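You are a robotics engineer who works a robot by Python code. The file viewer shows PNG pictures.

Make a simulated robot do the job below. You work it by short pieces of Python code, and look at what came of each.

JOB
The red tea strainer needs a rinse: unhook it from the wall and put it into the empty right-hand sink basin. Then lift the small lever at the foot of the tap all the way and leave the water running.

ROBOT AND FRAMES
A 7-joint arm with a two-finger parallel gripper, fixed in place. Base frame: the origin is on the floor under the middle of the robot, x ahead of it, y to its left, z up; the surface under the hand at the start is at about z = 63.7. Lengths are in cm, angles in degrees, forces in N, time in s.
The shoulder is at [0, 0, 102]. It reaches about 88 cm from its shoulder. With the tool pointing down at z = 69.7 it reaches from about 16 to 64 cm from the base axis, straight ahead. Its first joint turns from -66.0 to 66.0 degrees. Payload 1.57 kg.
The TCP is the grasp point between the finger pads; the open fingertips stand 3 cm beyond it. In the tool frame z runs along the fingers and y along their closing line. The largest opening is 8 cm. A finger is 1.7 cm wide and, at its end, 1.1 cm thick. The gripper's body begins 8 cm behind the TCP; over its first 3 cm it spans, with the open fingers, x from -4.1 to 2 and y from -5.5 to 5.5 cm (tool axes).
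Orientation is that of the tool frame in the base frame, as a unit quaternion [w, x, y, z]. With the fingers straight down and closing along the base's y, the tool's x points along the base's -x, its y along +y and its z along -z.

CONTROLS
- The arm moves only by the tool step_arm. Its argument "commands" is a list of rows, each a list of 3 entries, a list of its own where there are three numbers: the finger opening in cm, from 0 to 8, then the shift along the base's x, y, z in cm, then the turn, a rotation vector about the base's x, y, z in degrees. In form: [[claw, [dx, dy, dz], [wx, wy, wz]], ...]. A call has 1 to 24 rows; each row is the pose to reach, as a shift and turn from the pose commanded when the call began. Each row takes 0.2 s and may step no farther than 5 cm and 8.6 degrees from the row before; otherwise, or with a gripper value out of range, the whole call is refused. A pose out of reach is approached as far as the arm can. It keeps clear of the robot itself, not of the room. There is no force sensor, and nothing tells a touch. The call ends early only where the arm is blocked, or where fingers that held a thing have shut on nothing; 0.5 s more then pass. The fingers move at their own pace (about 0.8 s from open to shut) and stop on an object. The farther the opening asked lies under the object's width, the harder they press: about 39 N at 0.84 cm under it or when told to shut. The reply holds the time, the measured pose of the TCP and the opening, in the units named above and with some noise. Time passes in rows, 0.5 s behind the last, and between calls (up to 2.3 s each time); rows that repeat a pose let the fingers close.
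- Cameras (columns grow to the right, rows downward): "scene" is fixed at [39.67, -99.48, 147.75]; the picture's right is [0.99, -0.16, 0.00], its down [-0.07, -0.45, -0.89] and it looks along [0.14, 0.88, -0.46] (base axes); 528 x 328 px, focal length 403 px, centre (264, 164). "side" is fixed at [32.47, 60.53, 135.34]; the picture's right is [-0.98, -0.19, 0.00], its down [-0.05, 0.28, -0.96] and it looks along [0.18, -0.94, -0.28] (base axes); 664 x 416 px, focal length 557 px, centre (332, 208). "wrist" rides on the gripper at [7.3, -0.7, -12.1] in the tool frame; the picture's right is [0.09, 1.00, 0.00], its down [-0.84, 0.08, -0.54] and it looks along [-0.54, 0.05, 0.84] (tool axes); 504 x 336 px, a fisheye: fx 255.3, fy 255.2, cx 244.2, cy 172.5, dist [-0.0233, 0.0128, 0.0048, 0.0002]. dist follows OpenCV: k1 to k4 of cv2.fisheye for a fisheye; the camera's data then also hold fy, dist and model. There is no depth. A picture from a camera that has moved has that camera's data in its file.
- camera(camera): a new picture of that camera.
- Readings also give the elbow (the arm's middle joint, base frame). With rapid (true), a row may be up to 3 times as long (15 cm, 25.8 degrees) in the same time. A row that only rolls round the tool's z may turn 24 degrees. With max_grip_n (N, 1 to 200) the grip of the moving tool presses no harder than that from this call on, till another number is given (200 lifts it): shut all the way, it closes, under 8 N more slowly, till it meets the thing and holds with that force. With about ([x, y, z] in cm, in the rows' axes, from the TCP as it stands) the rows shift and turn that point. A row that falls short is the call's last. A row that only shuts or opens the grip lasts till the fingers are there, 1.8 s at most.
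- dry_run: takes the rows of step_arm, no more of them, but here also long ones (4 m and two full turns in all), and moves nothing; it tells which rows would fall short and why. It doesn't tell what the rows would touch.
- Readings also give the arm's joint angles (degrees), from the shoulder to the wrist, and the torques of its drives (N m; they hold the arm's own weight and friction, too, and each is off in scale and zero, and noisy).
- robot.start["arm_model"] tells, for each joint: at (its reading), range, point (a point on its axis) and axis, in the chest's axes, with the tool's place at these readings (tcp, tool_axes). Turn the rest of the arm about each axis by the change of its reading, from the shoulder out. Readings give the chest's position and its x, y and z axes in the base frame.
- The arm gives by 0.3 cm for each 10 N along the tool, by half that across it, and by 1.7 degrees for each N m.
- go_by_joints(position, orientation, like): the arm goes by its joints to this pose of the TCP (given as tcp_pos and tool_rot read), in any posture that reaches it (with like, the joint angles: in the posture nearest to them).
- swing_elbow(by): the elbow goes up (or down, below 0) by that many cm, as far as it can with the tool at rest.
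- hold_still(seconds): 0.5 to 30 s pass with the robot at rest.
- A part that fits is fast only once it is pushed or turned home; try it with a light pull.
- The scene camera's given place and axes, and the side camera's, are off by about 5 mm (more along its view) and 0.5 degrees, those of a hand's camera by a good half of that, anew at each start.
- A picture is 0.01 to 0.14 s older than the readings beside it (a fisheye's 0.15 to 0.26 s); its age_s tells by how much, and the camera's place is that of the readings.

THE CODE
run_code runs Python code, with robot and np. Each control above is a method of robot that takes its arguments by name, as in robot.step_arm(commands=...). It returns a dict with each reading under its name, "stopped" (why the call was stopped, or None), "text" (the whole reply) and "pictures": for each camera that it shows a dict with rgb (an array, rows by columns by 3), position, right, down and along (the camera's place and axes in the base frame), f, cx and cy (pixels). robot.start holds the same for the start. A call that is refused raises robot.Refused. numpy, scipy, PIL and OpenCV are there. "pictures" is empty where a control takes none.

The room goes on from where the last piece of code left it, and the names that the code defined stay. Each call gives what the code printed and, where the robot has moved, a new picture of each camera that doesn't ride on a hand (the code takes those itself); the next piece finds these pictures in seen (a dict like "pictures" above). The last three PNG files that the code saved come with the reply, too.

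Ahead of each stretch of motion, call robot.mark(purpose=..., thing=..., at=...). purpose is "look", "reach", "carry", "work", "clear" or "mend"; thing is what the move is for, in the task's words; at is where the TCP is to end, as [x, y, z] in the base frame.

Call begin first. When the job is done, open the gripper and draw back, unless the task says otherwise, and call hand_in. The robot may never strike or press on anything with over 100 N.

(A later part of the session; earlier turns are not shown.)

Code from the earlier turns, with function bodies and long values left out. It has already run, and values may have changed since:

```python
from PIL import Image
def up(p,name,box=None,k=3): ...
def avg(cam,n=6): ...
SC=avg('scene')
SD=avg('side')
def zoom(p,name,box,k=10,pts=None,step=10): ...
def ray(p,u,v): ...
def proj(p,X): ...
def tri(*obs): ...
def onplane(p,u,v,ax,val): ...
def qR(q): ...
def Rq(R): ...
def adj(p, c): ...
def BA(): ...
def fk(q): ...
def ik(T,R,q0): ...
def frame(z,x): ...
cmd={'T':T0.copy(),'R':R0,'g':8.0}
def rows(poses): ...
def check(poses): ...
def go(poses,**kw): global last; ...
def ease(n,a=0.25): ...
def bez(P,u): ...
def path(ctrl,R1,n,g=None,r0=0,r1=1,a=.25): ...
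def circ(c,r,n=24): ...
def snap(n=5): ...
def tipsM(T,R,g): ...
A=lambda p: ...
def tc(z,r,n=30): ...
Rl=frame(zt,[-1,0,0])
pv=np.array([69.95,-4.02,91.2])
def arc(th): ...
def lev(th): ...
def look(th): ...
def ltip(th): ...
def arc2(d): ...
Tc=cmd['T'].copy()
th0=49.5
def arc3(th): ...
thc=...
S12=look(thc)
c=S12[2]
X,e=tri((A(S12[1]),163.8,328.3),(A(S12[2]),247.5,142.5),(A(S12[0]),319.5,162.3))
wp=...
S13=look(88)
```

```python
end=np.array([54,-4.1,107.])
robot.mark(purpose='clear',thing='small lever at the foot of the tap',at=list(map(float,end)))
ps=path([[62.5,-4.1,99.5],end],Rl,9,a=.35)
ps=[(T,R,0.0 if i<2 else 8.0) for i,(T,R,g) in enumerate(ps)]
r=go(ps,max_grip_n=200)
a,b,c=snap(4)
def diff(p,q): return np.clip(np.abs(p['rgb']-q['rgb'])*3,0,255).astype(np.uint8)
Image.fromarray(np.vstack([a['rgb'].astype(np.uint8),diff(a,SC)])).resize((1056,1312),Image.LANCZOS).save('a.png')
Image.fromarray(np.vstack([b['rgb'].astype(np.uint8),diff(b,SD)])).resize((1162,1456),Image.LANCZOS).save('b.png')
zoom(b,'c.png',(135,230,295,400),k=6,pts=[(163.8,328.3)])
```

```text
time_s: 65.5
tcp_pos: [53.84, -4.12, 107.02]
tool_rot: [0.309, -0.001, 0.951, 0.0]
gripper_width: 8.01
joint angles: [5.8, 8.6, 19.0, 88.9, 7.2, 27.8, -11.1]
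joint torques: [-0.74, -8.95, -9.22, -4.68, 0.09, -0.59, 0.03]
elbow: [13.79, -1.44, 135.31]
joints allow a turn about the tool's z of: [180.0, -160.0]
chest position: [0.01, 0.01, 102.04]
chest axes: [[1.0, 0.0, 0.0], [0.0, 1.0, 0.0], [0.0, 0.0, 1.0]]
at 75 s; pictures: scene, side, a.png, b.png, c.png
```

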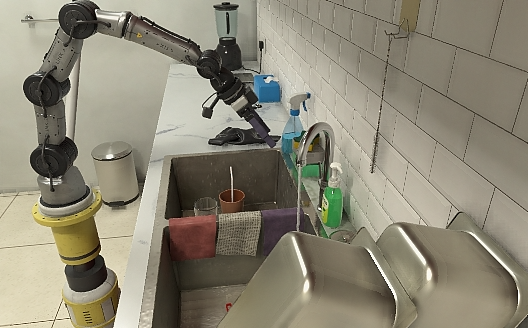

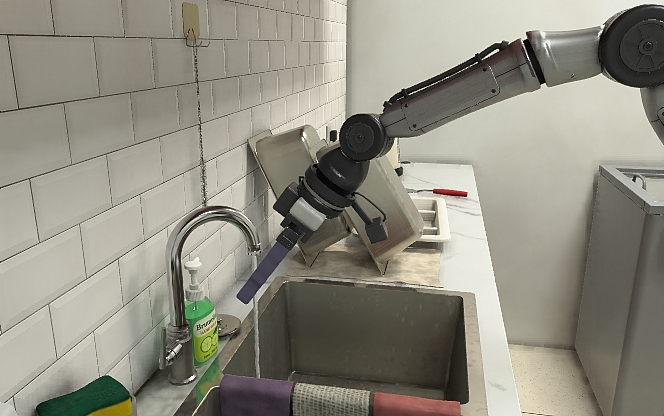

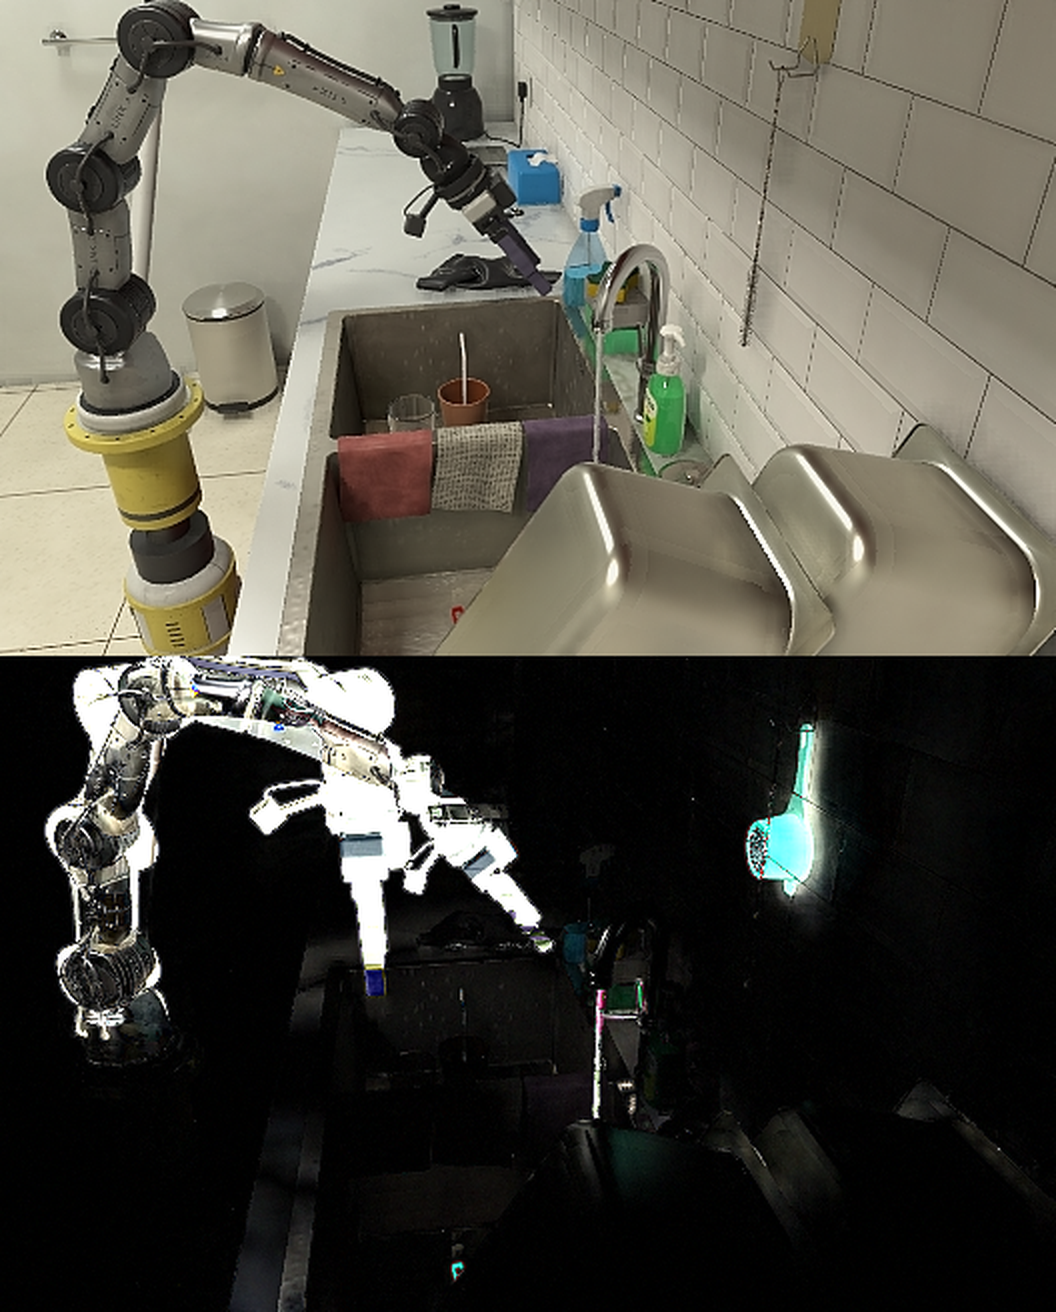

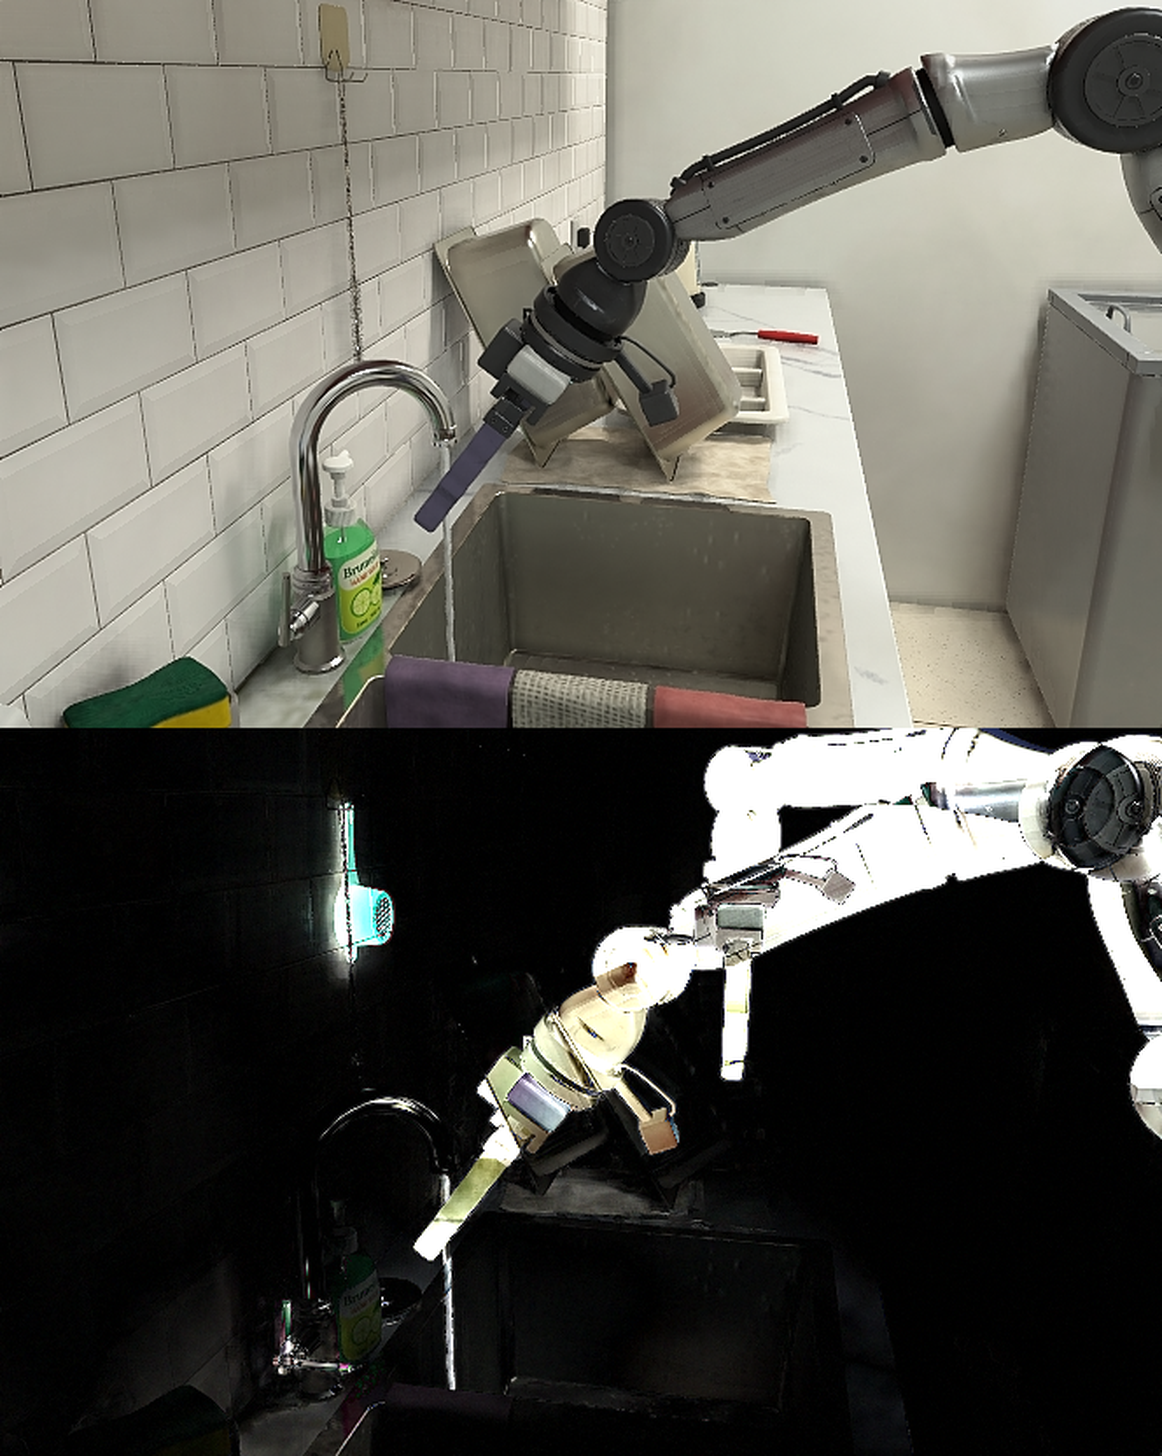

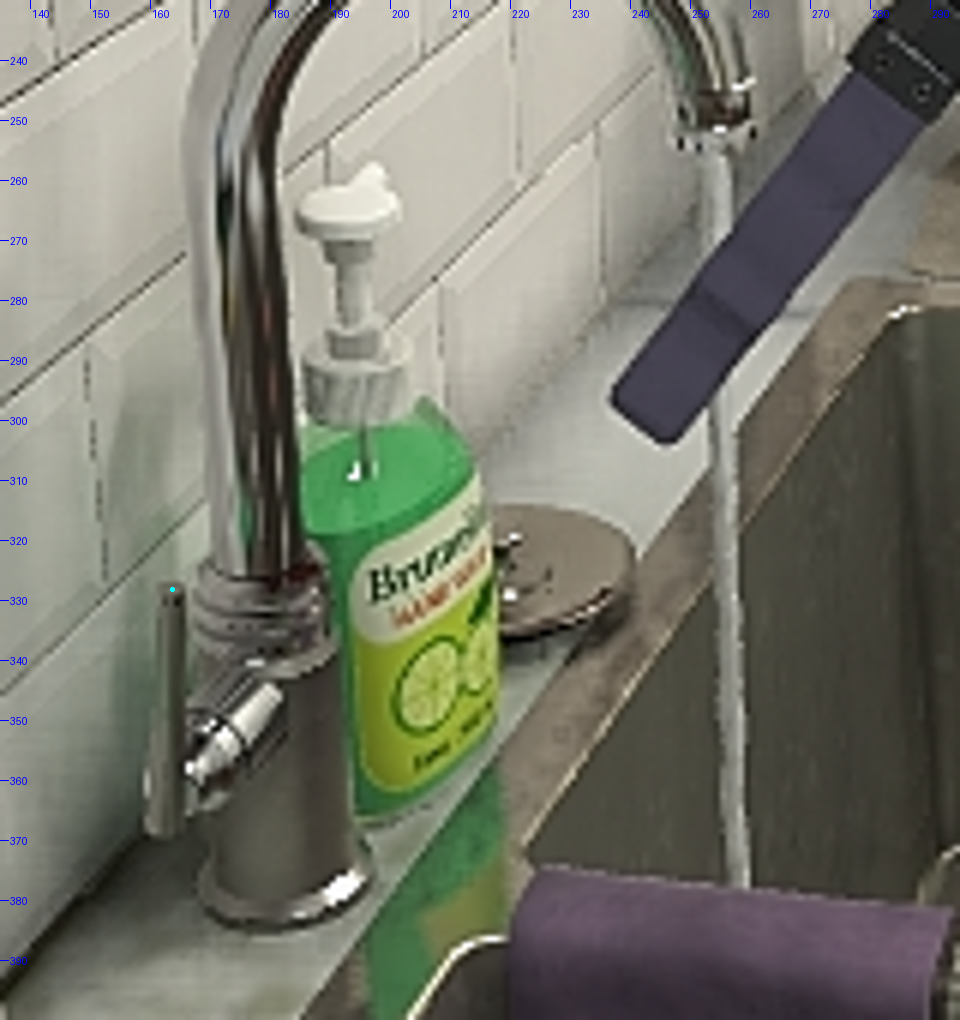

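Request:
hand_in()

```text
Handed in.
```

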